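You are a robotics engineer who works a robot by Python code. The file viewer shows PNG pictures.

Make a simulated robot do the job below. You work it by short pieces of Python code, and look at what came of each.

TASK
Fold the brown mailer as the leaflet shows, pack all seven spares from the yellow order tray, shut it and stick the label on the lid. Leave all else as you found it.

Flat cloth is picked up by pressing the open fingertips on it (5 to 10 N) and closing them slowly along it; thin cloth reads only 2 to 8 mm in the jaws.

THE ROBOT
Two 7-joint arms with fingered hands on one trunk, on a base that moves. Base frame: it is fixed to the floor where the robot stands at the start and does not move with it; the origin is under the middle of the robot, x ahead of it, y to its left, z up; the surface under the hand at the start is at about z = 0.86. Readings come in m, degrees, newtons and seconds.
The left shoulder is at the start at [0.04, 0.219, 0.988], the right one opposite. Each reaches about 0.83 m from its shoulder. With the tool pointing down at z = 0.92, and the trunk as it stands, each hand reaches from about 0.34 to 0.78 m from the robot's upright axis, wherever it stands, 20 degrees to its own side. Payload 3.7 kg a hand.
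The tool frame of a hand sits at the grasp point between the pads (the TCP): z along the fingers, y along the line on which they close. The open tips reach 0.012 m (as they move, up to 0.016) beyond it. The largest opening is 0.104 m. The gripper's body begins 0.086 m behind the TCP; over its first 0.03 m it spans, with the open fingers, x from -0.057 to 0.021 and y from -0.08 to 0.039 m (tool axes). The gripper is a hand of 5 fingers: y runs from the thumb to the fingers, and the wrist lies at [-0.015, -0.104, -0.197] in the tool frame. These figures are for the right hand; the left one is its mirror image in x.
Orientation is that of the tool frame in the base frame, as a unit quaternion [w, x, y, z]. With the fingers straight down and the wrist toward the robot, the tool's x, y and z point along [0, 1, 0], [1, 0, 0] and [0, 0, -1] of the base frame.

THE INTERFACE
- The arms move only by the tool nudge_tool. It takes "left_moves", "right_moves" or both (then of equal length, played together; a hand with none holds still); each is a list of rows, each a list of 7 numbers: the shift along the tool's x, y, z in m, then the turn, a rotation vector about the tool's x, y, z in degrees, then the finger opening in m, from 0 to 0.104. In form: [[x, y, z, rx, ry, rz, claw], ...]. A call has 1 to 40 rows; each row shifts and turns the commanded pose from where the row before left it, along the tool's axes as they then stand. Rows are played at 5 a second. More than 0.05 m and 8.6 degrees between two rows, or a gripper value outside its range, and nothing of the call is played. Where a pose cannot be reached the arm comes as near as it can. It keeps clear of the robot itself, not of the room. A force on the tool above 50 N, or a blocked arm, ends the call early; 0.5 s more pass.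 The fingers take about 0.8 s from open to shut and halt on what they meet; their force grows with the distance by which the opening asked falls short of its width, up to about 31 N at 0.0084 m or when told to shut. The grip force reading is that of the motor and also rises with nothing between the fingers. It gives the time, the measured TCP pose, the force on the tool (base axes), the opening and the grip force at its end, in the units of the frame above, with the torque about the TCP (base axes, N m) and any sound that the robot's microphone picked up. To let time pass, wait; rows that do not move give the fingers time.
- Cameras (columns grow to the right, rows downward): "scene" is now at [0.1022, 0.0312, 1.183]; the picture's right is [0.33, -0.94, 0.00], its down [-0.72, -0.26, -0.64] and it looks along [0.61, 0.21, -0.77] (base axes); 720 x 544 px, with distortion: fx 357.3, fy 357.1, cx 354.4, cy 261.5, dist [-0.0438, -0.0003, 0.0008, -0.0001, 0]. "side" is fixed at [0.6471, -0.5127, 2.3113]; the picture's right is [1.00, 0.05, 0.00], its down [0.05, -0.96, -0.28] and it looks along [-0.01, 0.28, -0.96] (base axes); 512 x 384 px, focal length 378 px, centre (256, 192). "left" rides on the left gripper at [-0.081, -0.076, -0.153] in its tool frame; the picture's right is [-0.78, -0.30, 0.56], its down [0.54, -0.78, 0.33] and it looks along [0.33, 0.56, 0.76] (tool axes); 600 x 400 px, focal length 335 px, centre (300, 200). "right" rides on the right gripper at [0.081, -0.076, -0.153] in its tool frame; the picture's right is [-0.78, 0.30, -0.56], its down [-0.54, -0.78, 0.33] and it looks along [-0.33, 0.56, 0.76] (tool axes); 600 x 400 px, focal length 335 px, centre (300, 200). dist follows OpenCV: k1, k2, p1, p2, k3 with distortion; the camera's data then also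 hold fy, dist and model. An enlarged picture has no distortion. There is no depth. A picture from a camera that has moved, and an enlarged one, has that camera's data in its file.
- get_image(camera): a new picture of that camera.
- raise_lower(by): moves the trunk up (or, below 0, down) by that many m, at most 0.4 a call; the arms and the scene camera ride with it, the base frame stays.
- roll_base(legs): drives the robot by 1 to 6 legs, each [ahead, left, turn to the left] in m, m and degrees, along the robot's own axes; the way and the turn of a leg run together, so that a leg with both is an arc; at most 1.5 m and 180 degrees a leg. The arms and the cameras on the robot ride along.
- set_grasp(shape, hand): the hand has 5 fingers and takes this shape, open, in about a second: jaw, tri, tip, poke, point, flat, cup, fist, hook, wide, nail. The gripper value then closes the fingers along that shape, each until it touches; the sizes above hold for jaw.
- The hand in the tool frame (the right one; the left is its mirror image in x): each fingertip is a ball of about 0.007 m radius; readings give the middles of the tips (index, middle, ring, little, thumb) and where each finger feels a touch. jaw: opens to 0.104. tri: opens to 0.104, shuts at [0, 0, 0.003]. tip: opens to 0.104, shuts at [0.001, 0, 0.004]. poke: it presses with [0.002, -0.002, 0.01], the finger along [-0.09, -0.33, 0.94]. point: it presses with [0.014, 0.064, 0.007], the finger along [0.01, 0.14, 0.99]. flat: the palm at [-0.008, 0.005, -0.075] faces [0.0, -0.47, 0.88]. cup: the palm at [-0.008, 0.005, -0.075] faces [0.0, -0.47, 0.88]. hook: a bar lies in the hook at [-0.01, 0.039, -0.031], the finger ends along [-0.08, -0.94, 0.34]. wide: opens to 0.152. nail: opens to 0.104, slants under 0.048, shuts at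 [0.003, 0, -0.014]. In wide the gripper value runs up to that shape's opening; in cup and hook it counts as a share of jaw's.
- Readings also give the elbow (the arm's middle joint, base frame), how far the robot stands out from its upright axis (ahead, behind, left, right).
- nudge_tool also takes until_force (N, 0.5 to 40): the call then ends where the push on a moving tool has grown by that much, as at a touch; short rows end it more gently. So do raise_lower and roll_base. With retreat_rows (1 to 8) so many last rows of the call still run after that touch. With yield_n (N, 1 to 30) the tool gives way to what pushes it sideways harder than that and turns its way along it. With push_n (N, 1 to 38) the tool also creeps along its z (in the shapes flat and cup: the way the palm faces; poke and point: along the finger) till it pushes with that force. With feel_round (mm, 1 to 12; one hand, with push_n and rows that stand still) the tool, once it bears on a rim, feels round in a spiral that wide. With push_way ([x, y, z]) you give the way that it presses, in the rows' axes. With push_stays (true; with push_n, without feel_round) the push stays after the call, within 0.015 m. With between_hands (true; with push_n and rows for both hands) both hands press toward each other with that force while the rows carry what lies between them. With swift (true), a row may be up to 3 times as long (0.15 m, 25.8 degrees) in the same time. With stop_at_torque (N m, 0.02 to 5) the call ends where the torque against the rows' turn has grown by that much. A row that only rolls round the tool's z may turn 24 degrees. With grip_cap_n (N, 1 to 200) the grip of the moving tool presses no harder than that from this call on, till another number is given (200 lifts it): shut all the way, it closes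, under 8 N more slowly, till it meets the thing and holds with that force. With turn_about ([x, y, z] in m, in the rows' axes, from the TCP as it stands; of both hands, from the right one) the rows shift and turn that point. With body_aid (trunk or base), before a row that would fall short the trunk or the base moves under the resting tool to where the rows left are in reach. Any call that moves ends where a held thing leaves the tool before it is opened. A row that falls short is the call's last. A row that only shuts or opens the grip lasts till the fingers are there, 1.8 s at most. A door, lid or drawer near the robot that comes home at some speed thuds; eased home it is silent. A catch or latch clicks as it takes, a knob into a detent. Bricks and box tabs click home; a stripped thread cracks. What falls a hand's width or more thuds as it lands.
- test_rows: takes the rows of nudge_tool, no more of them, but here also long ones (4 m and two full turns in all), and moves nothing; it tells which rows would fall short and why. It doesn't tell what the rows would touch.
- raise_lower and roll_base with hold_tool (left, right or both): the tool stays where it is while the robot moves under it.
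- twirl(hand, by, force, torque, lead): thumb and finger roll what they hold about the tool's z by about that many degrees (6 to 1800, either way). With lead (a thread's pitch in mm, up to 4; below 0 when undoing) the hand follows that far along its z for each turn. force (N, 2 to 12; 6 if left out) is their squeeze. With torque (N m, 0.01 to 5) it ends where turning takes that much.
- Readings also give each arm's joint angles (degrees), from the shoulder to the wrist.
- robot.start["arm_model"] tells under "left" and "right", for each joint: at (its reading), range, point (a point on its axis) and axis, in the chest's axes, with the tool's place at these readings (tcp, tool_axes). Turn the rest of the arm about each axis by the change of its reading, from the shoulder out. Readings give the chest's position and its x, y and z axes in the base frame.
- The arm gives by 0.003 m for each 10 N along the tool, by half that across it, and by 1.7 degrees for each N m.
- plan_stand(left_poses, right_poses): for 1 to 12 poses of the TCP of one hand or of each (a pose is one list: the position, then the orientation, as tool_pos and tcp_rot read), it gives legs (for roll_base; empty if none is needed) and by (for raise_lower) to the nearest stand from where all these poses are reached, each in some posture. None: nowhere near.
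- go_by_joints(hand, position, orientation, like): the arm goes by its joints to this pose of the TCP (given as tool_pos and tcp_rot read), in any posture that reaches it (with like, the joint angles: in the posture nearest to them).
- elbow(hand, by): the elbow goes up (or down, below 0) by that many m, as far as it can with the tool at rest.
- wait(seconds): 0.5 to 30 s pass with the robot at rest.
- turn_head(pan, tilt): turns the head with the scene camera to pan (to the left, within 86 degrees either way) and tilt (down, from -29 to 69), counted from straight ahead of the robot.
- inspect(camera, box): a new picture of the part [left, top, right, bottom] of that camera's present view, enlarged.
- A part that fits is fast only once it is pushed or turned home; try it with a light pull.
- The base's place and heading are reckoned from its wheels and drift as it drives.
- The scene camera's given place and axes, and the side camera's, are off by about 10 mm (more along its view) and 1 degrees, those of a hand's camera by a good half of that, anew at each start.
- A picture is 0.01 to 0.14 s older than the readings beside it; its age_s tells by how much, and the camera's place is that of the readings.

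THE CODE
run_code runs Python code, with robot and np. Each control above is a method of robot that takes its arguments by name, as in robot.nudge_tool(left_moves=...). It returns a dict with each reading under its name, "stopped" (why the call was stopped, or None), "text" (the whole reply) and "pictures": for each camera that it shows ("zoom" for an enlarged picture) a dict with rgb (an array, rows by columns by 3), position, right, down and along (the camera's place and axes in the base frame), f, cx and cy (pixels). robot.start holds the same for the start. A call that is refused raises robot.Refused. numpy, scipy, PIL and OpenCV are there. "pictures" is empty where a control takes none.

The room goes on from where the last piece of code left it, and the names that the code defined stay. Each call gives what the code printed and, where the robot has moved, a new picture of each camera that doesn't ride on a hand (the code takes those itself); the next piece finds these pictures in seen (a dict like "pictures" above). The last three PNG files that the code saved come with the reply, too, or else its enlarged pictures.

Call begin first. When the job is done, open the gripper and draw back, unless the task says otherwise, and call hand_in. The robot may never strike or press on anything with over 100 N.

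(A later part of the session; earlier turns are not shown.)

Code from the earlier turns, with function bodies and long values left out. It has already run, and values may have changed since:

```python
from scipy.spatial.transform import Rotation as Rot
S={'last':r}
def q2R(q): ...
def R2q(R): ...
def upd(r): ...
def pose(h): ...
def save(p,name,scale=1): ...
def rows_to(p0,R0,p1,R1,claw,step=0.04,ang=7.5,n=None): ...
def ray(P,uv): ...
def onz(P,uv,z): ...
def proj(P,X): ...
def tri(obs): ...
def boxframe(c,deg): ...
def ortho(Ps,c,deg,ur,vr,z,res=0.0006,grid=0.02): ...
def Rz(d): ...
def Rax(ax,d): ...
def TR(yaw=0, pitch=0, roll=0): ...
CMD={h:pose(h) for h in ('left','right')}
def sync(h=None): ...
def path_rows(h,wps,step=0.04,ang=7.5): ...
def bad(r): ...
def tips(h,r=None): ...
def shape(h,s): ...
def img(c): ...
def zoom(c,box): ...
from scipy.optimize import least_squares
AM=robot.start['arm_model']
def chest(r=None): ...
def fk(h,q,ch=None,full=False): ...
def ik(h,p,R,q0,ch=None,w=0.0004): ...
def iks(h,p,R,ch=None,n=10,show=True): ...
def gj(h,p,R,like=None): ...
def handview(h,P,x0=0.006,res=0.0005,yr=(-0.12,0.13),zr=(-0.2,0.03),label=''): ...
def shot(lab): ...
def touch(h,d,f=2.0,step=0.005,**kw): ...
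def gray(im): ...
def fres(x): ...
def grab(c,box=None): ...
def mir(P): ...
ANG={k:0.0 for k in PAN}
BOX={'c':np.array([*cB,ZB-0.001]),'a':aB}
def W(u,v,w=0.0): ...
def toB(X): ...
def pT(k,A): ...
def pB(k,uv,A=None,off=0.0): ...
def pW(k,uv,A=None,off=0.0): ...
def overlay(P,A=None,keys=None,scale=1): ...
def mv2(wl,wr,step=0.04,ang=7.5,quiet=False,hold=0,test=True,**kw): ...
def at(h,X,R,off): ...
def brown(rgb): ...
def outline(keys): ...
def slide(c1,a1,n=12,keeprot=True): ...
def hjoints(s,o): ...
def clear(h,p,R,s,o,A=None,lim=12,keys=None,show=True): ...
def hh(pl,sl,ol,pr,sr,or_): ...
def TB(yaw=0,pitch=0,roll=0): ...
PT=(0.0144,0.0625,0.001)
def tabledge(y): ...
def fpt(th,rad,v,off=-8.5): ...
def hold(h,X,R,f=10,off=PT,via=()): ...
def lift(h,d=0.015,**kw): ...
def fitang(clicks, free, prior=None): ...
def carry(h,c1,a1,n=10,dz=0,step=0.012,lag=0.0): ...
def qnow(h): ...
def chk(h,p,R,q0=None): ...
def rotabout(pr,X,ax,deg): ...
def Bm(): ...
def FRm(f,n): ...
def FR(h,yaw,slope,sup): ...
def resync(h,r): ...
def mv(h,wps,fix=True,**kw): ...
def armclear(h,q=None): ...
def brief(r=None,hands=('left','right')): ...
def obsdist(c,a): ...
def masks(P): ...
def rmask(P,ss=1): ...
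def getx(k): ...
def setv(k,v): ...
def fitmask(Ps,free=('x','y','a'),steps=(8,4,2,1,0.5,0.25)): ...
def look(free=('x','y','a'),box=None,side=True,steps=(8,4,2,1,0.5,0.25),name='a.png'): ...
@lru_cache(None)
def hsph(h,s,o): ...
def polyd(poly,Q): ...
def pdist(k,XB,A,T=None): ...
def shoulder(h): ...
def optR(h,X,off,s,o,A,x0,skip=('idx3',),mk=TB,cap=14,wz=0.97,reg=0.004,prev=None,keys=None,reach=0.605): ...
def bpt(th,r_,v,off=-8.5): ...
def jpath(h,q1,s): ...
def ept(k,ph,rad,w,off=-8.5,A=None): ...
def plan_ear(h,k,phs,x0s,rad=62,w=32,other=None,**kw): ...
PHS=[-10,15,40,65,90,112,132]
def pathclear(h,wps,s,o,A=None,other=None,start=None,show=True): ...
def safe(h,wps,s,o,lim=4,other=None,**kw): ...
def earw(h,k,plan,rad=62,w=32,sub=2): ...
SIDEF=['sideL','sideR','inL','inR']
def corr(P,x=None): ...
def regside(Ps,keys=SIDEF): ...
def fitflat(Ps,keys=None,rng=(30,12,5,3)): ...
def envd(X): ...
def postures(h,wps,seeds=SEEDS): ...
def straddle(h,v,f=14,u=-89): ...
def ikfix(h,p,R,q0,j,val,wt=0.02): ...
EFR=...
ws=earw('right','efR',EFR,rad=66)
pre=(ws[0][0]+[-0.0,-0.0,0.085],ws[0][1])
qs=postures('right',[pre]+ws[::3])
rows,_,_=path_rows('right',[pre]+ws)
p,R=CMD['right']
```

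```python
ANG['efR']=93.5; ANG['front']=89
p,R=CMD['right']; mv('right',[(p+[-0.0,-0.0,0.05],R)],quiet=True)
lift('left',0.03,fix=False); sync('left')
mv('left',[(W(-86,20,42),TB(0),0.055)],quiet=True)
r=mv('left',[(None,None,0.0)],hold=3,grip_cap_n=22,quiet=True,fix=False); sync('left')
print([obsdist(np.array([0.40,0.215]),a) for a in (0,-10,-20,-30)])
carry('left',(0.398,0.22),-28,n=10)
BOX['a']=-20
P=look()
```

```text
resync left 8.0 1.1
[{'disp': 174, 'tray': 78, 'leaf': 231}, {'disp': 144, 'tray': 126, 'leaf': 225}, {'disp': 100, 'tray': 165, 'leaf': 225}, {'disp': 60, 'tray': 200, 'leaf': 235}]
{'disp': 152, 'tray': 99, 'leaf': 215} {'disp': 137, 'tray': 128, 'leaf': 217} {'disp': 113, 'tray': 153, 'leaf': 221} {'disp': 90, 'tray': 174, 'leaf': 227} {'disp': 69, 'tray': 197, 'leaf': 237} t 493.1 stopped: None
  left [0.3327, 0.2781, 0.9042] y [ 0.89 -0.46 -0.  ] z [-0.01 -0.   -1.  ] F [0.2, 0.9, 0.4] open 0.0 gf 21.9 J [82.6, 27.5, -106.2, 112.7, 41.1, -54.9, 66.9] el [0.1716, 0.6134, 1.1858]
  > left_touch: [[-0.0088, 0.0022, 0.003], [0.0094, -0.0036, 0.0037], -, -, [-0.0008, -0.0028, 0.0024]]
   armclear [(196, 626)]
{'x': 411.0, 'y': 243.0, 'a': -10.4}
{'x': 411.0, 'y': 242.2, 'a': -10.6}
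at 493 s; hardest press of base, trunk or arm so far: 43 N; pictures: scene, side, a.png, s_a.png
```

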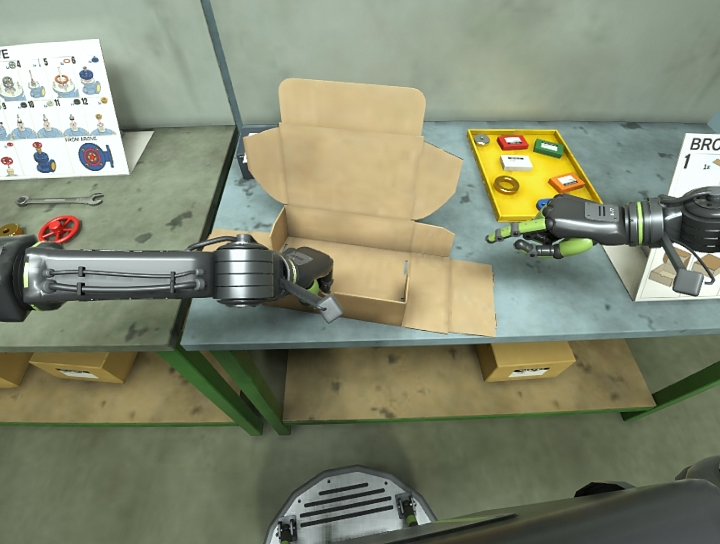

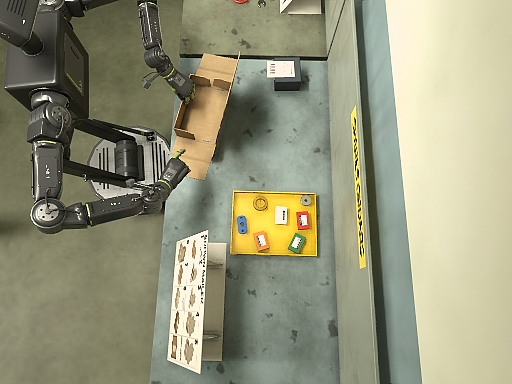

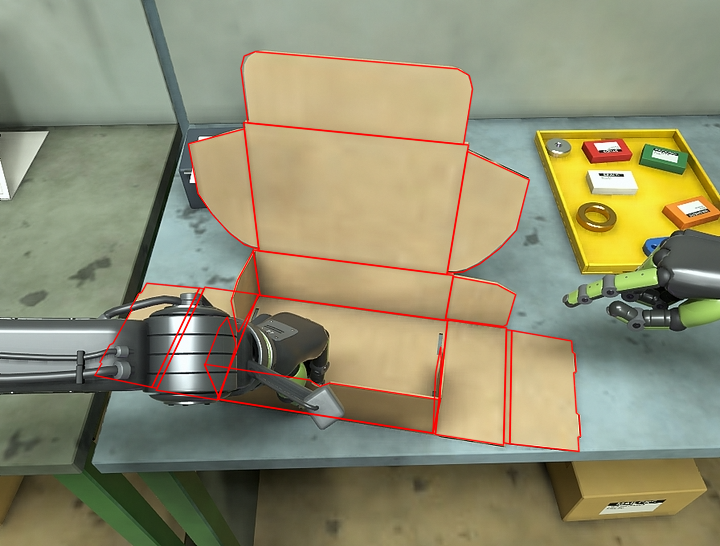

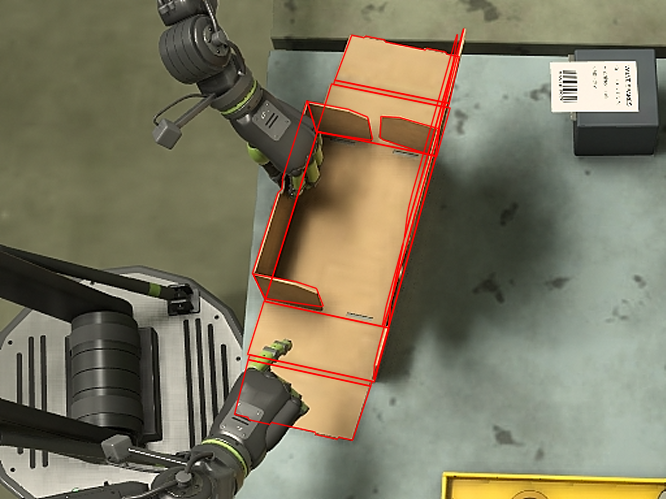

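```python
mv('left',[(None,None,0.055)],hold=2,quiet=True,fix=False); sync('left')
P=look(None,side=False); fitflat([P],SIDEF,(6,3,2))
mv('left',[(W(-89,25,42),TB(0)),(W(-89,25,26),TB(0))],quiet=True)
touch('left',(0,0,-0.025),3)
r=mv('left',[CMD['left']],hold=6,push_n=14,push_stays=True,test=False,quiet=True)
EBR=plan_ear('right','ebR',PHS,[(112,25,0),(112,25,0),(112,25,0),(108,25,0),(102,25,0),(92,25,0),(85,25,0)],reg=0.02,rad=64,other=(pose('left'),'jaw',0.055))
ws=earw('right','ebR',EBR,rad=64)
pre=[at('right',W(55,-228,75),TB(92,20,-5),PT),at('right',W(112,-226,45),TB(*EBR[0][1]),PT)]
qs=postures('right',pre+ws[::3],seeds=[])
pathclear('right',pre+ws[:1],'point',0)
rows,_,_=path_rows('right',pre+ws); print(len(rows),robot.test_rows(right_moves=rows[:40])['text'])
```

```text
box [0.4096 0.2419 0.8627] -10.43 n 41 med 0.36 bias 0.25
t 497.5 stopped: stopped in row 5 (left hand): the force on the tool changed by as much as was asked; the commanded pose now lies on the row's line, as far along as the tool got
  left [0.327, 0.2836, 0.8746] y [ 0.98 -0.19  0.  ] z [ 0.01  0.01 -1.  ] F [0.4, -0.5, 0.4] open 0.0549 gf 0.0 J [75.9, 24.2, -105.4, 112.8, 30.7, -68.9, 84.7] el [0.1746, 0.5982, 1.1486]
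  > left_touch: [[-0.0105, 0.0363, 0.0112], -, -, -, -]
   armclear [(169, 605)]
-10 [106.  21.  -6.] clear 14 ebR idx2 wrist [ 0.515 -0.191  1.018] L 0.605
    hands (np.str_('idx2'), np.str_('idx3'), 251)
15 [110.  23.  -2.] clear 6 ebR idx2 wrist [ 0.514 -0.187  1.013] L 0.605
    hands (np.str_('idx1'), np.str_('idx3'), 236)
40 [111.  24.  -1.] clear 10 ebR idx2 wrist [ 0.499 -0.172  1.012] L 0.588
    hands (np.str_('idx1'), np.str_('idx3'), 215)
65 [110.  25.  -1.] clear 11 ebR idx2 wrist [ 0.479 -0.152  1.012] L 0.565
    hands (np.str_('idx1'), np.str_('idx3'), 188)
90 [106.  24.  -0.] clear 10 ebR idx2 wrist [ 0.46  -0.128  1.014] L 0.541
    hands (np.str_('idx1'), np.str_('idx3'), 160)
112 [96. 28. -1.] clear 9 dustR palm wrist [ 0.422 -0.116  0.998] L 0.511
    hands (np.str_('idx1'), np.str_('idx3'), 140)
132 [86. 31. -3.] clear 9 dustR palm wrist [ 0.384 -0.097  0.988] L 0.479
    hands (np.str_('idx1'), np.str_('idx3'), 129)
0 margin 13 arm [80 48] [ 48.  70. -63.  78. -40.  58.  86.] -> [ 40.  58. -63.  84. -35.  36.  84.]
path [(37, 'ebR', 'idx3'), (9, 'ebR', 'idx3'), (11, 'ebR', 'idx3')]
18 every row is in reach
right fingertips at the last pose, as now bent (base frame): [[0.431, 0.144, 0.904], [0.426, 0.051, 0.919], [0.439, 0.042, 0.922], [0.45, 0.037, 0.926], [0.414, 0.106, 0.91]]
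at 499 s; hardest press of base, trunk or arm so far: 43 N; pictures: scene, side, a.png
```

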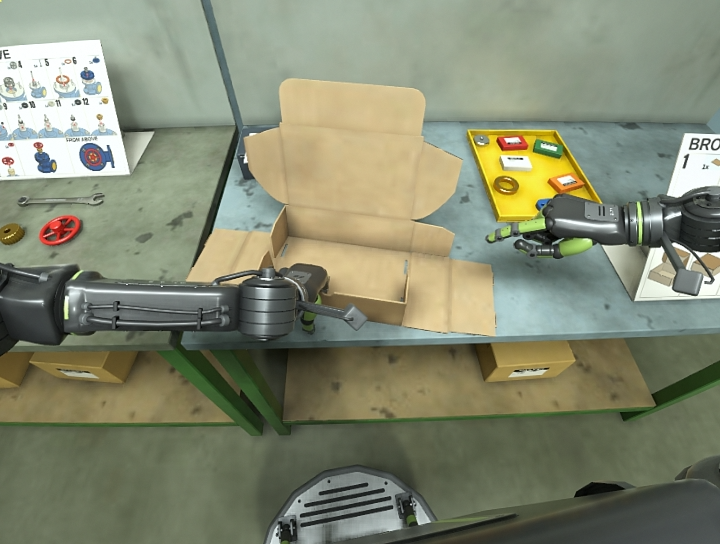

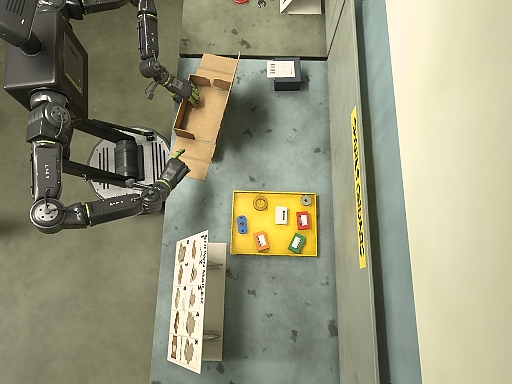

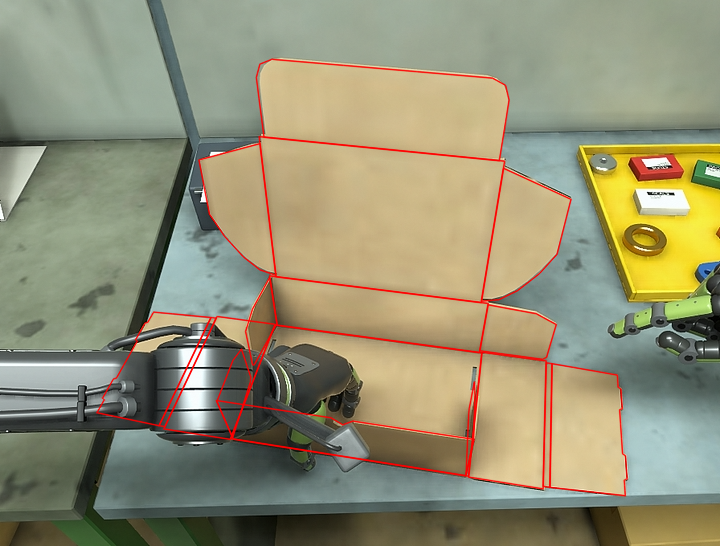

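```python
EBR[-1]=(130,EBR[-1][1]); ws=earw('right','ebR',EBR,rad=64)
safe('right',pre+[ws[0]],'point',0,step=0.02)
mv('right',ws[1:],step=0.012,hold=2)
print(toB(tips('right'))[0])
mv('right',ws[::-1][1:8],step=0.015,hold=2,quiet=True)
ANG['ebR']=88
safe('right',[at('right',W(20,-215,70),TB(90,22,0),PT),at('right',W(0,-230,130),TB(80,20,0),PT)],'point',0,quiet=True)
P=look(None,side=True,box=[330,190,540,350])
```

```text
path [(37, 'ebR', 'idx3'), (9, 'ebR', 'idx3'), (11, 'ebR', 'idx3')]
t 502.4 stopped: None
  right [0.5019, -0.0221, 0.8748] y [-0.09  0.93  0.37] z [ 0.06  0.37 -0.93] F [-0.1, -0.5, 0.7] open 0.0 gf 0.1 J [59.9, 37.6, -55.9, 24.4, -55.4, 89.0, 66.5] el [0.2357, -0.1338, 1.1057]
  > left_touch: [[-0.01, 0.0363, 0.0121], [0.0079, 0.0339, 0.0117], -, -, -]
   armclear [(111, 77)]
resync right 3.2 0.2
t 508.0 stopped: None
  right [0.4279, 0.0844, 0.8705] y [0.22 0.83 0.51] z [ 0.19  0.48 -0.86] F [-0.1, -1.3, 0.5] open 0.0 gf 0.2 J [30.4, 55.4, -48.6, 84.4, -46.4, 40.6, 90.6] el [0.1284, -0.2229, 1.0718]
  > left_touch: [[-0.0096, 0.0364, 0.012], [0.0082, 0.0341, 0.012], -, -, -]
  > right_touch: [[0.0095, 0.0694, 0.0051], -, -, -, -]
   armclear [(78, 143)]
[ 36.315  -95.4977  39.4684]
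path [(33, 'sideR', 'idx3'), (71, 'inR', 'idx3')]
at 512 s; hardest press of base, trunk or arm so far: 43 N; pictures: scene, side, a.png, s_a.png
```

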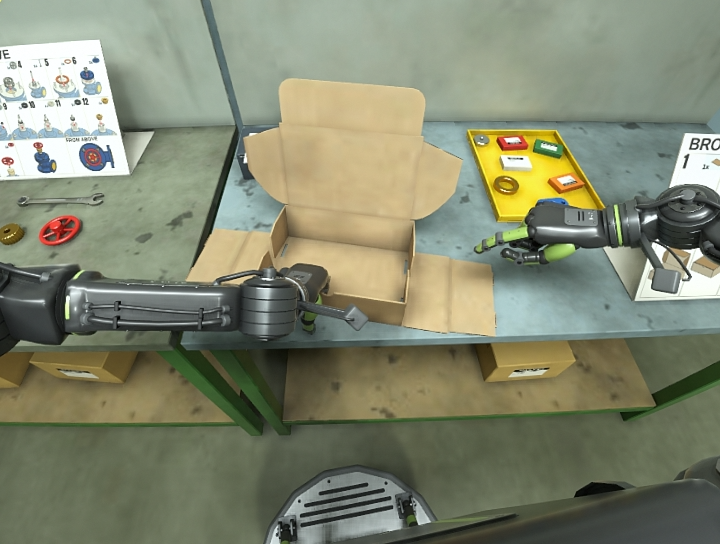

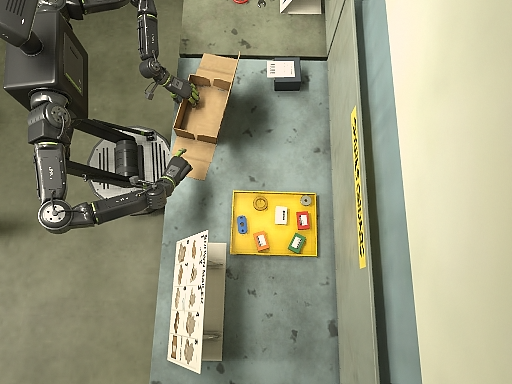

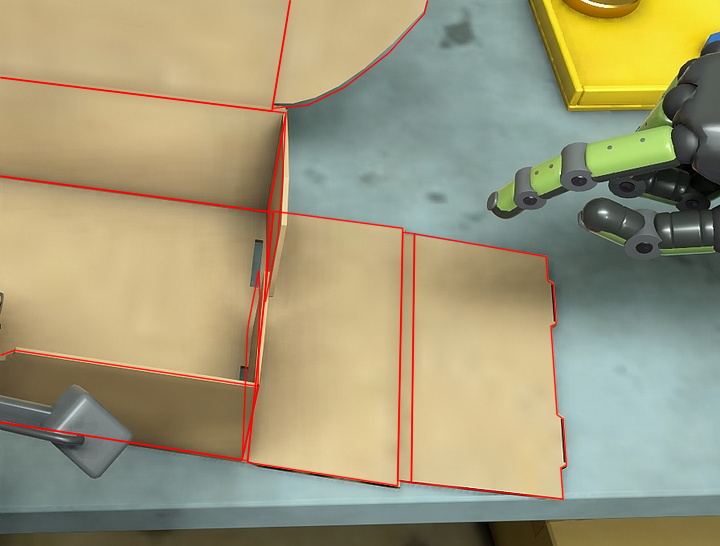

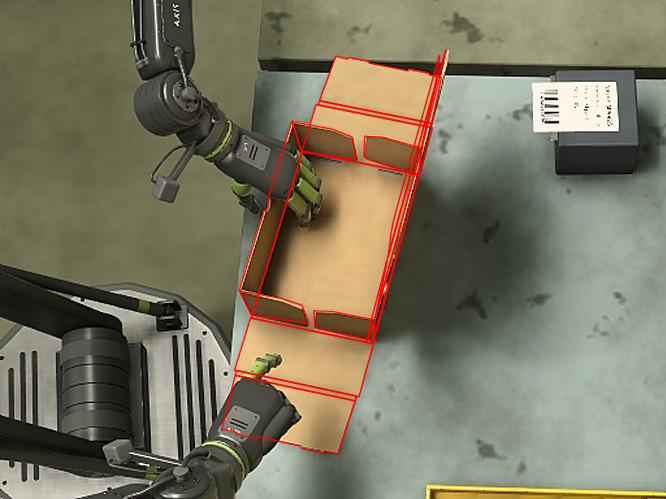

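```python
ANG['efR']=89; ANG['ebR']=86
def pinchwall(h,v,w=42):
    lift(h,0.03,fix=False); sync(h)
    mv(h,[(W(-86,v,w),TB(0),0.055)],quiet=True)
    mv(h,[(None,None,0.0)],hold=3,grip_cap_n=22,quiet=True,fix=False); sync(h)
def rehold(h,v,f=14,keys=SIDEF):
    mv(h,[(None,None,0.055)],hold=2,quiet=True,fix=False); sync(h)
    P=look(side=True); 
    if keys: fitflat([P],keys,(6,3,2))
    mv(h,[(W(-89,v,42),TB(0)),(W(-89,v,26),TB(0))],quiet=True)
    rows,end,cl=path_rows(h,[(CMD[h][0]+[0,0,-0.025],None)],0.005)
    r=upd(robot.nudge_tool(**{h+'_moves':rows},until_force=3)); sync(h)
    r=mv(h,[CMD[h]],hold=6,push_n=f,push_stays=True,test=False,quiet=True); print('hold',r[h+'_contact_force']); save(overlay(P),'a.png')
pinchwall('left',22)
carry('left',(0.383,0.222),-22,n=4)
BOX['a']=-15
rehold('left',20)
for uv in [(-79,-294),(-82,-240),(-86,-205),(-85,-132)]:
    X=W(*uv); print(uv,X,round((tabledge(X[1])-X[0])*1000,1))
```

```text
resync left 9.1 1.3
resync left 3.4 0.5
{'disp': 121, 'tray': 164, 'leaf': 241} {'disp': 109, 'tray': 195, 'leaf': 233} t 518.2 stopped: None
  left [0.3147, 0.2748, 0.9043] y [ 0.93 -0.37 -0.01] z [-0.01  0.   -1.  ] F [-0.5, 0.5, 1.0] open 0.0 gf 22.1 J [79.2, 26.7, -104.1, 116.6, 36.3, -63.6, 74.3] el [0.1701, 0.607, 1.1731]
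  > left_touch: [[-0.006, 0.0032, 0.0044], [0.0104, -0.0007, 0.0033], -, -, [0.0015, -0.0021, 0.002]]
   armclear [(198, 620)]
{'x': 389.0, 'y': 229.0, 'a': -15.8}
{'x': 392.2, 'y': 229.2, 'a': -16.2}
box [0.3893 0.2288 0.8627] -15.48 n 37 med 0.1 bias 0.31
resync left 3.0 0.3
hold [-2.4, 2.2, 15.7]
(-79, -294) [ 0.2347 -0.0334  0.8627] 43.6
(-82, -240) [0.2463 0.0194 0.8627] 31.2
(-86, -205) [0.2517 0.0542 0.8627] 25.2
(-85, -132) [0.2722 0.1243 0.8627] 3.7
at 525 s; hardest press of base, trunk or arm so far: 43 N; pictures: scene, side, s_a.png, a.png
```

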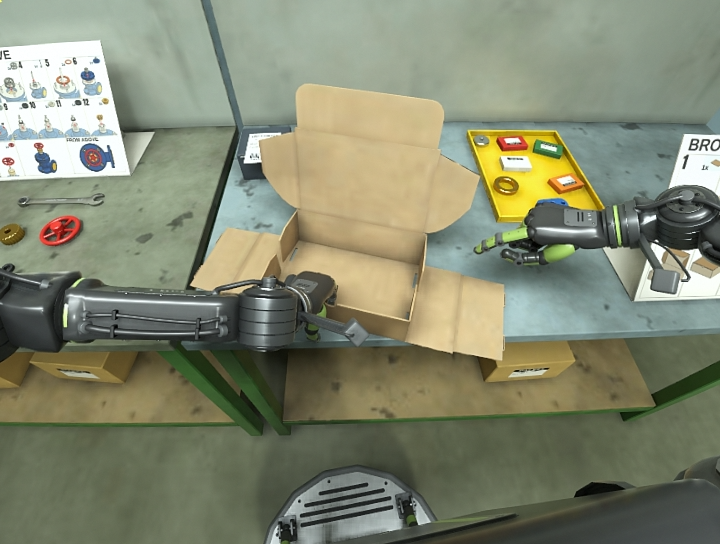

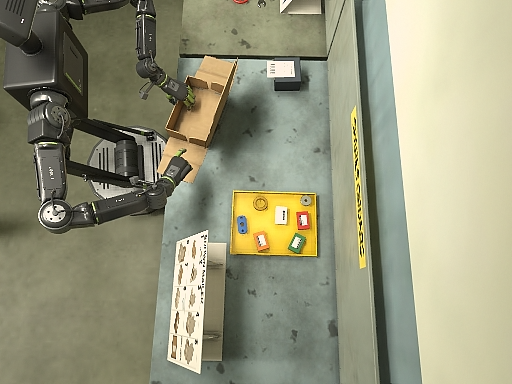

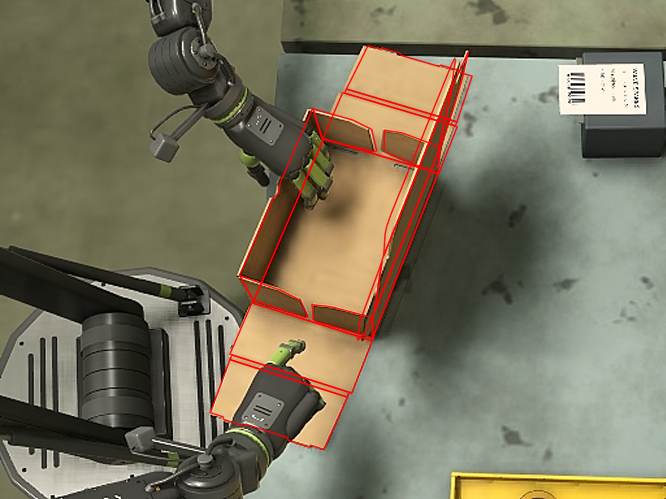

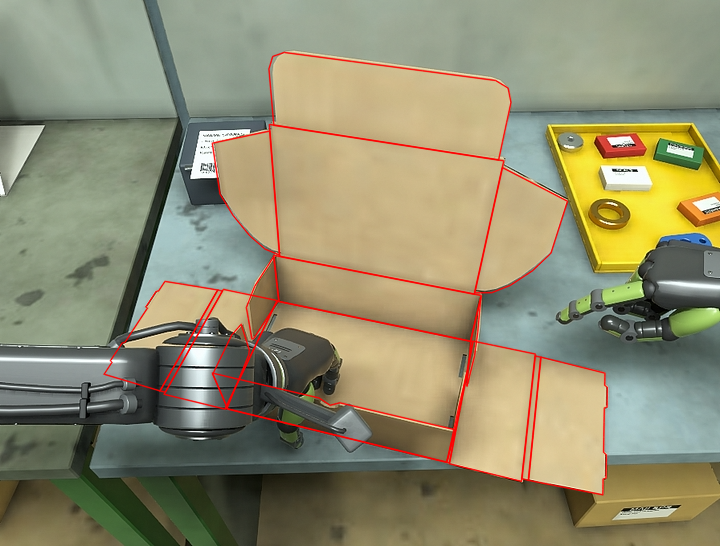

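```python
def spt(n,th,u,r_,off=-8.5): return pW('side'+n,(u,(132+r_)*(1 if n=='L' else -1)),{'side'+n:th},off)[0]
def plan_side(h,n,seq,other):
    prev=None;out=[]
    for th,u,r_,x0,wz in seq:
        X=spt(n,th,u,r_); print(th,end=' '); prev=optR(h,X,PT,'point',0,{**ANG,'side'+n:max(th,0)},x0,prev=prev,cap=8,wz=wz,reg=0.02); w=at(h,X,TB(*prev),PT); out.append(w)
        print('     hands',(hh(w,'point',0,*other) if h=='left' else hh(*other,w,'point',0))[2])
    return out
SEQ=[(-4,-70,125,(45,62,0),0),(5,-70,125,(45,62,0),0),(15,-68,125,(48,60,0),0),(28,-60,122,(52,56,0),0),(42,-48,115,(58,50,0),0.9),(58,-35,105,(66,42,0),0.95),(74,-22,92,(74,35,0),0.97),(90,-15,70,(80,30,0),0.97)]
ws=plan_side('right','R',SEQ,(pose('left'),'jaw',0.055))
R0=ws[0][1]
pre=[at('right',W(-130,-270,110),TB(60,50,0),PT),at('right',W(-125,-270,20),R0,PT),at('right',W(-115,-262,-18),R0,PT)]
pathclear('right',pre+ws[:1],'point',0)
qs=postures('right',pre+ws,seeds=[])
rows,_,_=path_rows('right',pre+ws); print(len(rows),robot.test_rows(right_moves=rows[:40])['text'])
```

```text
-4 [45. 62.  0.] clear 11 inR idx2 wrist [ 0.048 -0.15   0.791] L 0.467
     hands 257
5 [45. 66.  0.] clear 5 inR idx2 wrist [ 0.052 -0.151  0.795] L 0.464
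     hands 245
15 [47. 65.  0.] clear 6 inR idx2 wrist [ 0.058 -0.155  0.82 ] L 0.444
     hands 232
28 [49. 61.  1.] clear 7 inR idx2 wrist [ 0.074 -0.157  0.861] L 0.411
     hands 213
42 [54. 56.  0.] clear 8 inR idx2 wrist [ 0.1   -0.157  0.908] L 0.377
     hands 195
58 [60. 49.  0.] clear 10 inR idx2 wrist [ 0.14  -0.152  0.952] L 0.354
     hands 178
74 [67. 42.  0.] clear 11 inR idx2 wrist [ 0.187 -0.143  0.984] L 0.351
     hands 162
90 [74. 36.  0.] clear 11 sideR idx2 wrist [ 0.23  -0.131  0.994] L 0.367
     hands 141
path [(73, 'dustR', 'idx3'), (41, 'inR', 'idx3'), (30, 'inR', 'idx3'), (7, 'env', 'idx3')]
0 margin 22 arm [ 92 191] [ -6.  97. -82. 122.  60.  71. -21.] -> [ 10.  80. -53. 114.  27.  18.  29.]
23 every row is in reach
right fingertips at the last pose, as now bent (base frame): [[0.338, 0.096, 0.931], [0.311, 0.007, 0.937], [0.321, -0.005, 0.939], [0.33, -0.013, 0.943], [0.313, 0.064, 0.934]]
at 525 s; hardest press of base, trunk or arm so far: 43 N; pictures: scene, side
```

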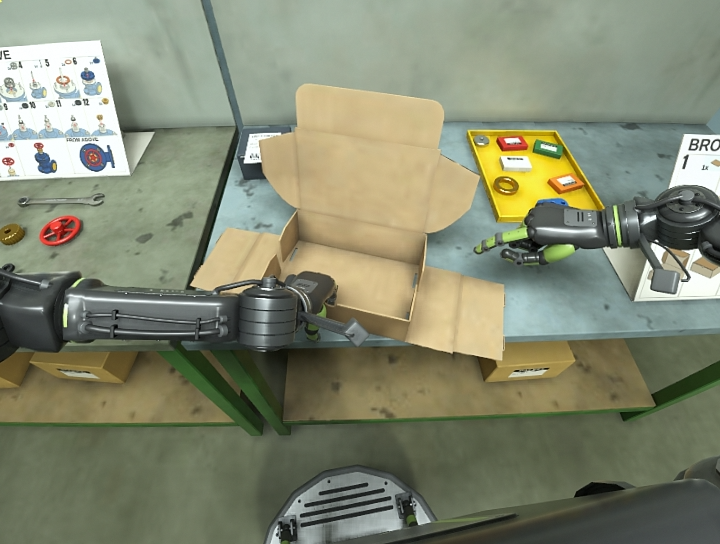

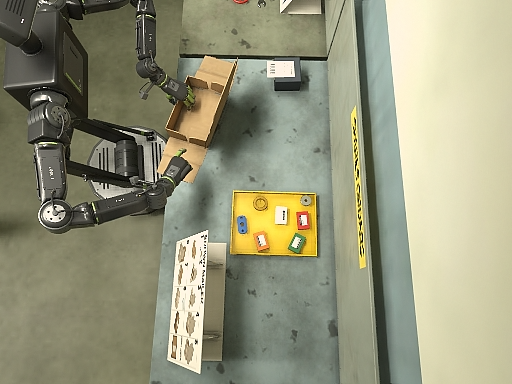

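```python
mv('right',pre[:1]); mv('right',pre[1:]+ws[:1],step=0.02); print(toB(tips('right'))[0])
mv('right',ws[1:5],step=0.01,hold=1)
ANG['sideR']=42; P=look(None,side=False,name='b.png')
mv('right',ws[5:],step=0.01,hold=2); print(toB(tips('right'))[0])
ANG['sideR']=90; P=look(None,side=True)
```

```text
t 527.2 stopped: None
  right [0.1737, -0.0354, 0.9224] y [0.46 0.45 0.76] z [ 0.55  0.53 -0.65] F [0.0, 1.1, 0.6] open 0.0959 gf 0.1 J [36.2, 96.9, -120.3, 121.6, 57.3, 66.5, -18.3] el [0.0101, -0.3084, 1.2398]
  > left_touch: [[-0.0106, 0.0381, 0.0122], [0.0093, 0.0331, 0.0121], -, -, -]
   armclear [(216, 303)]
resync right 3.2 0.4
t 530.6 stopped: None
  right [0.2348, -0.027, 0.7931] y [0.41 0.23 0.88] z [ 0.76  0.44 -0.47] F [0.1, -0.4, -0.1] open 0.0959 gf 0.0 J [20.6, 61.3, -111.3, 87.9, 77.4, 92.5, -23.8] el [0.075, -0.2509, 1.0695]
  > left_touch: [[-0.0106, 0.0372, 0.0118], [0.0088, 0.0345, 0.0118], -, -, -]
   armclear [(158, 252)]
[ -70.843  -257.1322  -15.1901]
t 533.6 stopped: None
  right [0.2643, -0.006, 0.8835] y [0.44 0.34 0.83] z [ 0.65  0.52 -0.56] F [-0.3, -0.3, -0.5] open 0.0959 gf 0.0 J [34.2, 79.9, -110.6, 110.9, 71.7, 69.3, -22.1] el [0.0662, -0.2924, 1.1681]
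  > left_touch: [-, [0.0088, 0.0335, 0.0127], -, -, -]
  > right_touch: [[0.0178, 0.0668, 0.0049], -, -, -, -]
   armclear [(128, 243)]
t 536.4 stopped: None
  right [0.3211, 0.0475, 0.9016] y [0.41 0.68 0.61] z [ 0.32  0.52 -0.79] F [-3.2, -3.0, 6.7] open 0.0002 gf 0.0 J [54.0, 82.1, -101.3, 113.3, 45.1, 25.1, 13.2] el [0.0811, -0.2938, 1.1884]
  > left_touch: [[-0.0098, 0.0377, 0.0117], [0.009, 0.0353, 0.012], -, -, -]
  > right_touch: [[0.0198, 0.073, 0.0017], -, -, -, -]
   armclear [(92, 188)]
[ -17.5788 -137.8857   83.2287]
at 536 s; hardest press of base, trunk or arm so far: 43 N; pictures: scene, side, b.png, a.png, s_a.png
```

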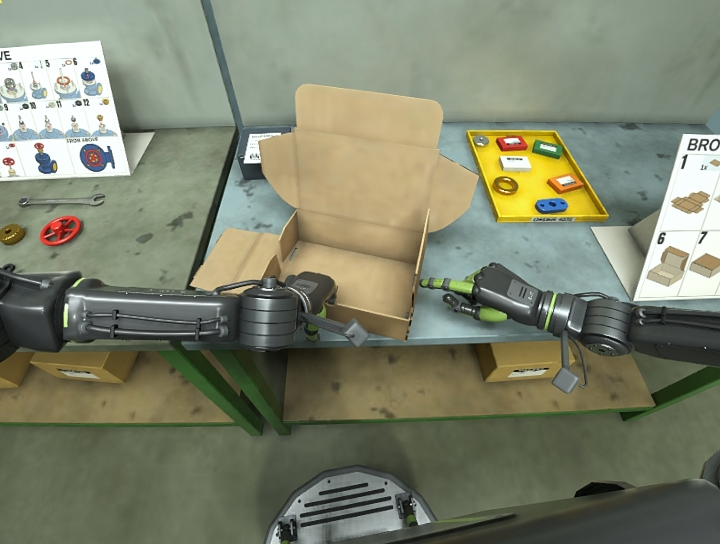

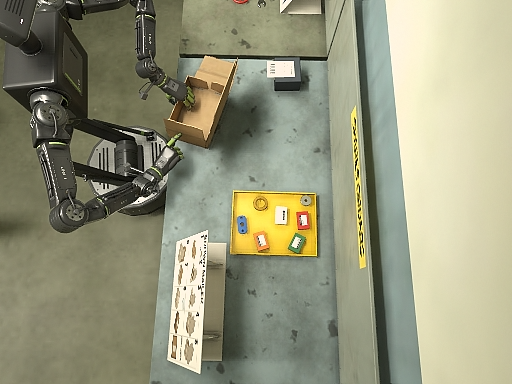

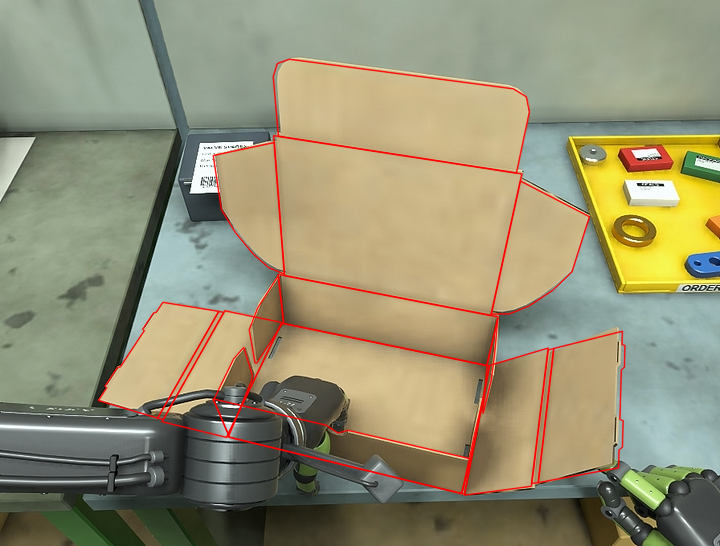

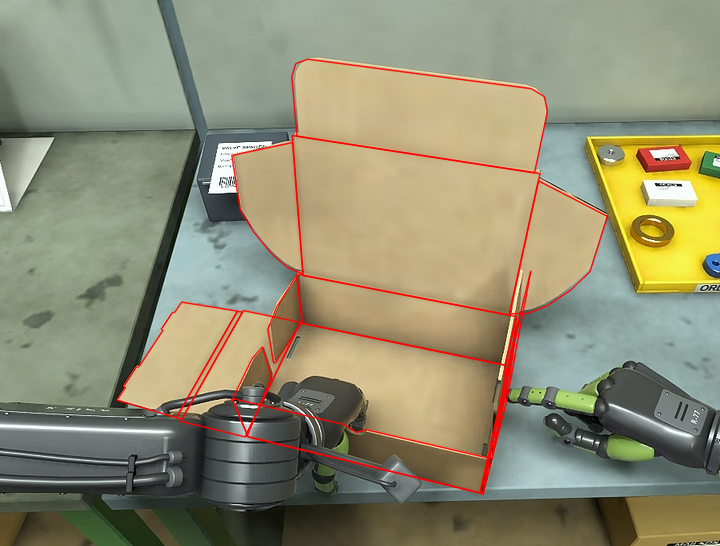

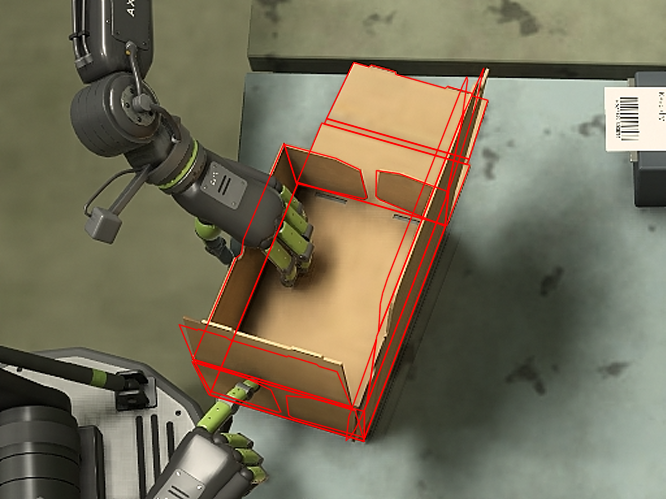

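```python
p,R=CMD['right']
mv('right',[(p+Bm()@[0,-0.012,0.006],R),at('right',spt('R',65,-20,95),R,PT),at('right',spt('R',45,-30,100),ws[5][1],PT),at('right',spt('R',30,-40,110),ws[4][1],PT)],step=0.012,hold=2)
ANG['sideR']=45
P=look(None); fitflat([P],['sideL','inL'],(5,3,2)); Ps=S['Ps']
fitmask([P,Ps],('back','lid','sideR','rimR'),(2,1,0.5)); save(overlay(P),'a.png'); save(overlay(Ps,scale=1.5),'b.png'); save(grab('right'),'r.png',1.5)
```

```text
t 539.7 stopped: None
  right [0.2699, -0.0173, 0.8619] y [0.44 0.35 0.83] z [ 0.64  0.52 -0.56] F [0.5, 1.0, -0.8] open 0.0002 gf 0.1 J [36.8, 76.5, -115.0, 104.4, 71.7, 72.2, -19.3] el [0.0758, -0.2868, 1.1517]
  > left_touch: [-, [0.0092, 0.0335, 0.0125], -, -, -]
   armclear [(119, 229)]
box [0.3877 0.2302 0.8627] -15.95 n 18 med 0.16 bias 0.19
{'back': 81.0, 'lid': -3.0, 'sideR': 53.5, 'rimR': 7.5}
at 540 s; hardest press of base, trunk or arm so far: 43 N; pictures: scene, side, a.png, b.png, r.png
```

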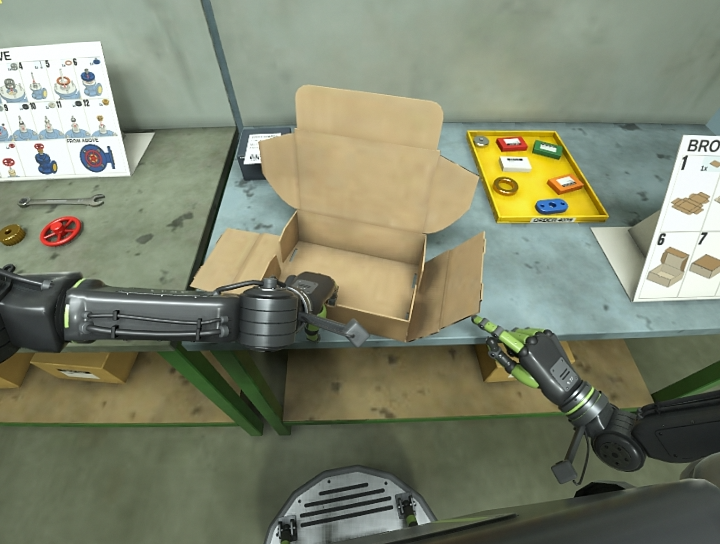

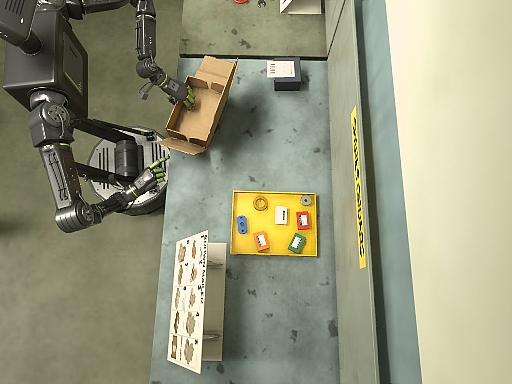

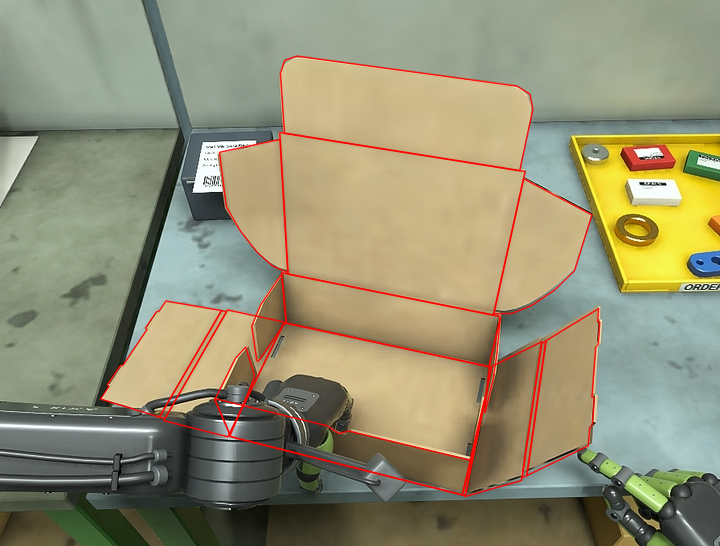

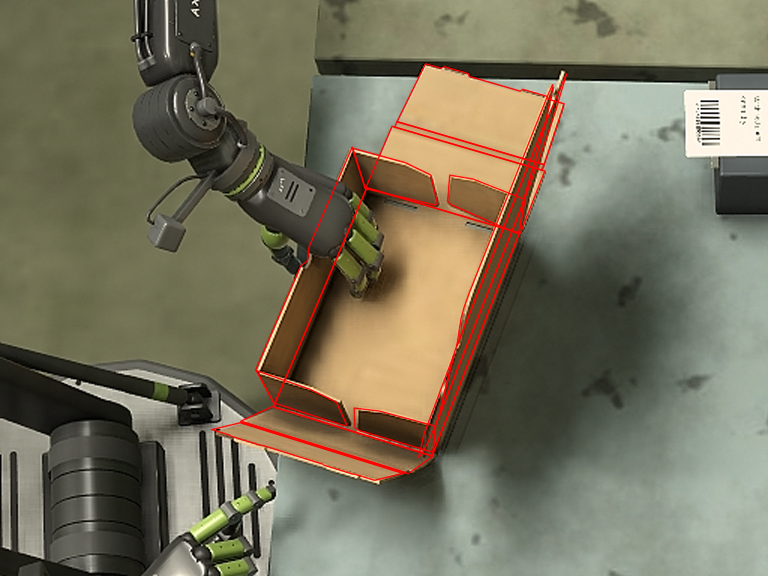

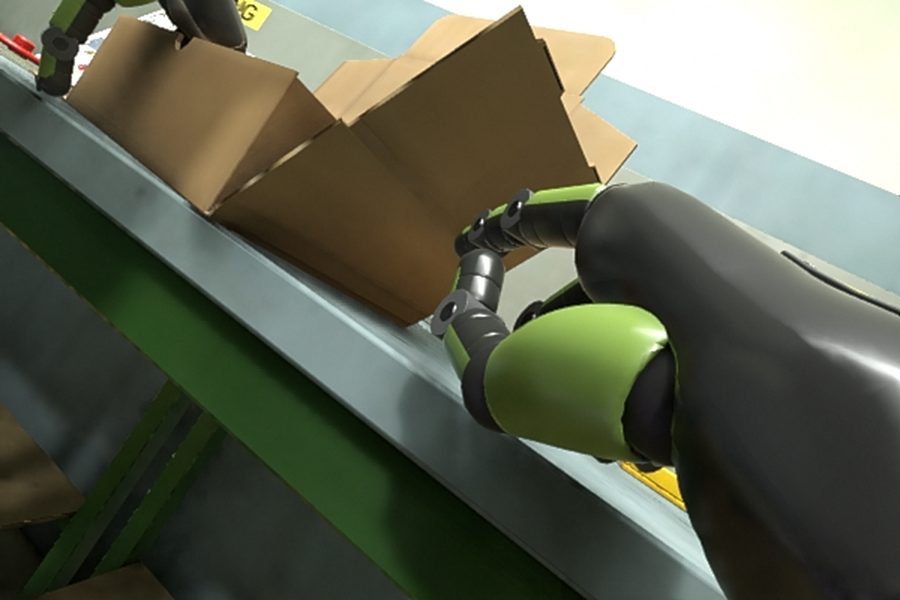

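```python
ANG['sideR']=54;ANG['rimR']=6
safe('right',[at('right',W(-115,-280,55),ws[4][1],PT),at('right',W(-125,-285,150),TB(60,40,0),PT),((0.30,-0.13,1.06),TR(45,20))],'point',0,step=0.03)
pinchwall('left',22)
carry('left',(0.388,0.205),12,n=10)
BOX['a']=16
mv('left',[(None,None,0.055)],hold=2,quiet=True,fix=False); sync('left')
lift('left',0.11)
P=look(); fitflat([P],['sideL','inL'],(5,3,2))
```

```text
path [(22, 'env', 'ring2'), (70, 'inR', 'idx3'), (68, 'inR', 'idx3')]
t 543.1 stopped: None
  right [0.3014, -0.1306, 1.0595] y [0.66 0.66 0.35] z [ 0.25  0.25 -0.94] F [-1.1, -0.8, 0.3] open 0.0002 gf 0.2 J [8.4, 132.4, -54.9, 120.2, 42.2, 37.7, 46.6] el [0.002, -0.2352, 1.4315]
  > left_touch: [[-0.01, 0.0368, 0.0118], [0.0097, 0.0331, 0.012], -, -, -]
   armclear [(308, 247)]
resync left 7.6 1.0
{'disp': 150, 'tray': 178, 'leaf': 308} {'disp': 166, 'tray': 165, 'leaf': 307} {'disp': 184, 'tray': 155, 'leaf': 306} {'disp': 197, 'tray': 149, 'leaf': 296} {'disp': 209, 'tray': 147, 'leaf': 287} t 550.2 stopped: None
  left [0.2972, 0.2076, 0.9056] y [ 0.98  0.2  -0.  ] z [-0.  0. -1.] F [0.4, 0.5, -0.2] open 0.0 gf 21.8 J [71.0, 5.0, -97.6, 108.6, 33.9, -98.5, 105.5] el [0.2013, 0.4945, 1.1223]
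  > left_touch: [[-0.0048, 0.0001, 0.0036], [0.0098, -0.0008, 0.0033], -, [0.0426, -0.0052, -0.0136], [0.0, -0.0023, 0.0021]]
   armclear [(207, 514)]
{'x': 385.0, 'y': 205.0, 'a': 16.8}
{'x': 385.0, 'y': 206.5, 'a': 16.8}
box [0.3836 0.207  0.8627] 16.41 n 20 med 0.23 bias 0.5
at 553 s; hardest press of base, trunk or arm so far: 43 N; pictures: scene, side, a.png, s_a.png
```

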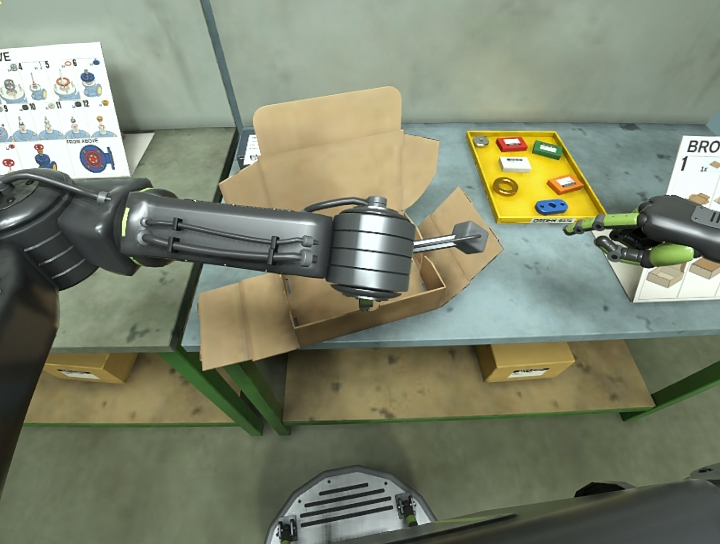

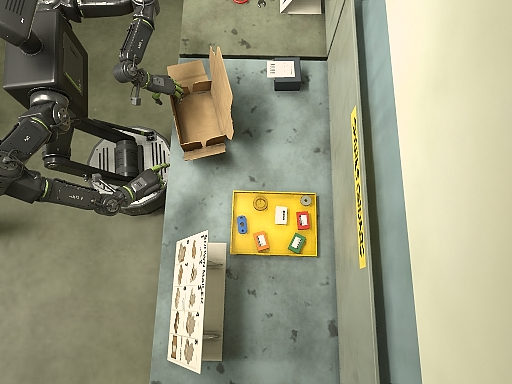

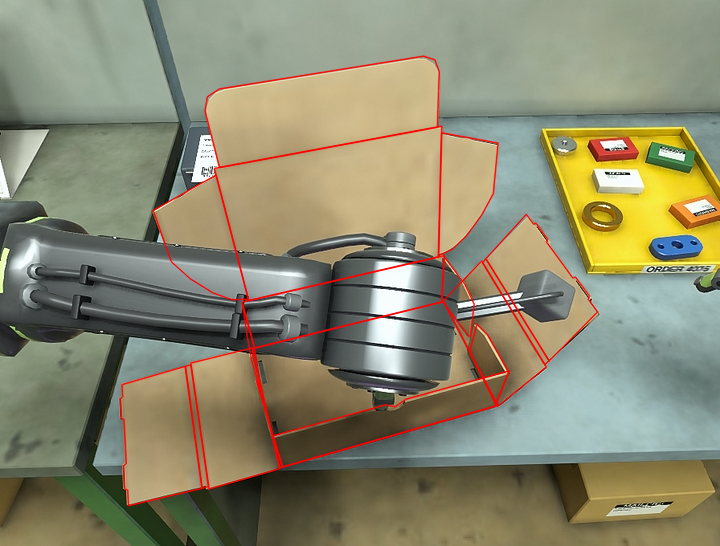

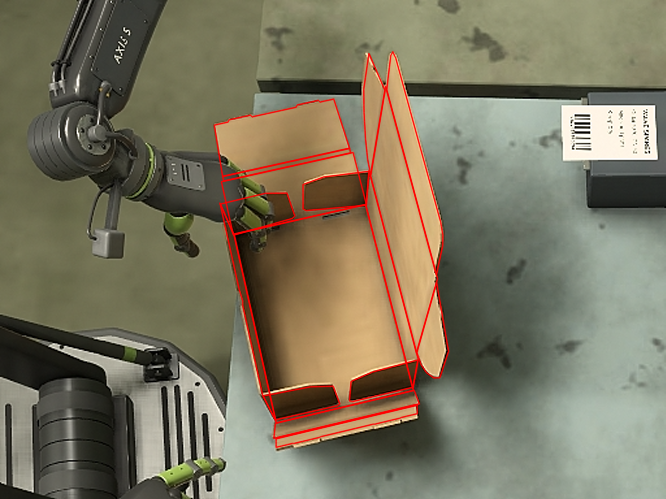

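```python
mv('left',[((0.25,0.40,1.07),TR(-15,5))],quiet=True); shape('left','point'); shape('right','jaw')
tgt=((0.29,0.04,1.10),TR(20,0))
q=chk('right',*tgt,np.array([85,45,-80,120,60,-70,50.]))
if jpath('right',q,('jaw',0.104))>20: gj('right',*tgt,q)
straddle('right',-20)
P=look(None,side=False); fitflat([P],['sideL','inL'],(5,3,2))
SEQL=[(th,u,r_,(-x[0],x[1],0),wz) for th,u,r_,x,wz in SEQ[:-2]]+[(74,-22,104,(-72,38,0),0.97),(88,-15,104,(-78,32,0),0.97)]
ws=plan_side('left','L',SEQL,(pose('right'),'jaw',0.055)); R0=ws[0][1]
pre=[at('left',W(-130,270,110),TB(-55,50,0),PT),at('left',W(-125,270,20),R0,PT),at('left',W(-115,262,-18),R0,PT)]
pathclear('left',pre+ws[:1],'point',0)
qs=postures('left',pre+ws,seeds=[[36,97,-120,121,57,66,-18]])
rows,_,_=path_rows('left',pre+ws); print(len(rows),robot.test_rows(left_moves=rows[:40])['text'])
```

```text
t 554.6 stopped: None
  left [0.2512, 0.3897, 1.0649] y [ 0.97 -0.23  0.08] z [ 0.08 -0.02 -1.  ] F [0.6, 0.9, 0.1] open 0.0549 gf 0.1 J [92.6, 55.3, -86.0, 143.8, 57.0, -76.1, 70.0] el [0.0641, 0.7173, 1.2386]
  > left hand out of reach, approached as far as the arm can: row 6 (row 6: joint 4 at its end (1 is at the shoulder); short by 0.01 m and 1.0 degrees)
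   armclear [(366, 773)]
right [ 94.  78. -74. 144.  75. -80.  57.] err 0.004 margin 0 elbow [ 0.113 -0.285  1.238] wrist [ 0.198 -0.01   1.297]
joint path: env 155 arm 243 box 56
t 561.2 stopped: None
  right [0.2914, 0.0394, 1.0994] y [ 0.94  0.34 -0.  ] z [-0. -0. -1.] F [0.5, 0.4, 0.0] open 0.0982 gf 0.0 J [77.4, 77.3, -57.6, 144.1, 74.4, -83.1, 55.4] el [0.116, -0.2813, 1.219]
   armclear [(329, 304)]
TEST right right hand would fall short: row 1 (row 1: joint 4 at its end (1 is at the shoulder); short by 0.011 m and 0.0 degrees; another posture of the arm reaches the last pose; with body_aid the robot looks for a place from which the rows are in reach)
right fingertips at the last pose, as now bent (base frame): [[0.357, 0.186, 0.887], [0.364, 0.17, 0.886], [0.369, 0.155, 0.889], [0.371, 0.139, 0.909], [0.247, 0.147, 0.888]]
Traceback (most recent call last):
  File "code103", line 6, in <module>
    straddle('right',-20)
    ~~~~~~~~^^^^^^^^^^^^^
  File "code88", line 14, in straddle
    mv(h,[(W(u,v,125),TB(0),0.055),(W(u,v,26),TB(0),0.055)],quiet=True)
    ~~^^^^^^^^^^^^^^^^^^^^^^^^^^^^^^^^^^^^^^^^^^^^^^^^^^^^^^^^^^^^^^^^^
  File "code57", line 8, in mv
    r=_mv(h,wps,**kw)
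  File "code13", line 23, in mv
    if not t.startswith('every row'): print('TEST',h,t); raise RuntimeError('unreachable')
                                                         ^^^^^^^^^^^^^^^^^^^^^^^^^^^^^^^^^
RuntimeError: unreachable
at 561 s; hardest press of base, trunk or arm so far: 43 N; pictures: scene, side
```

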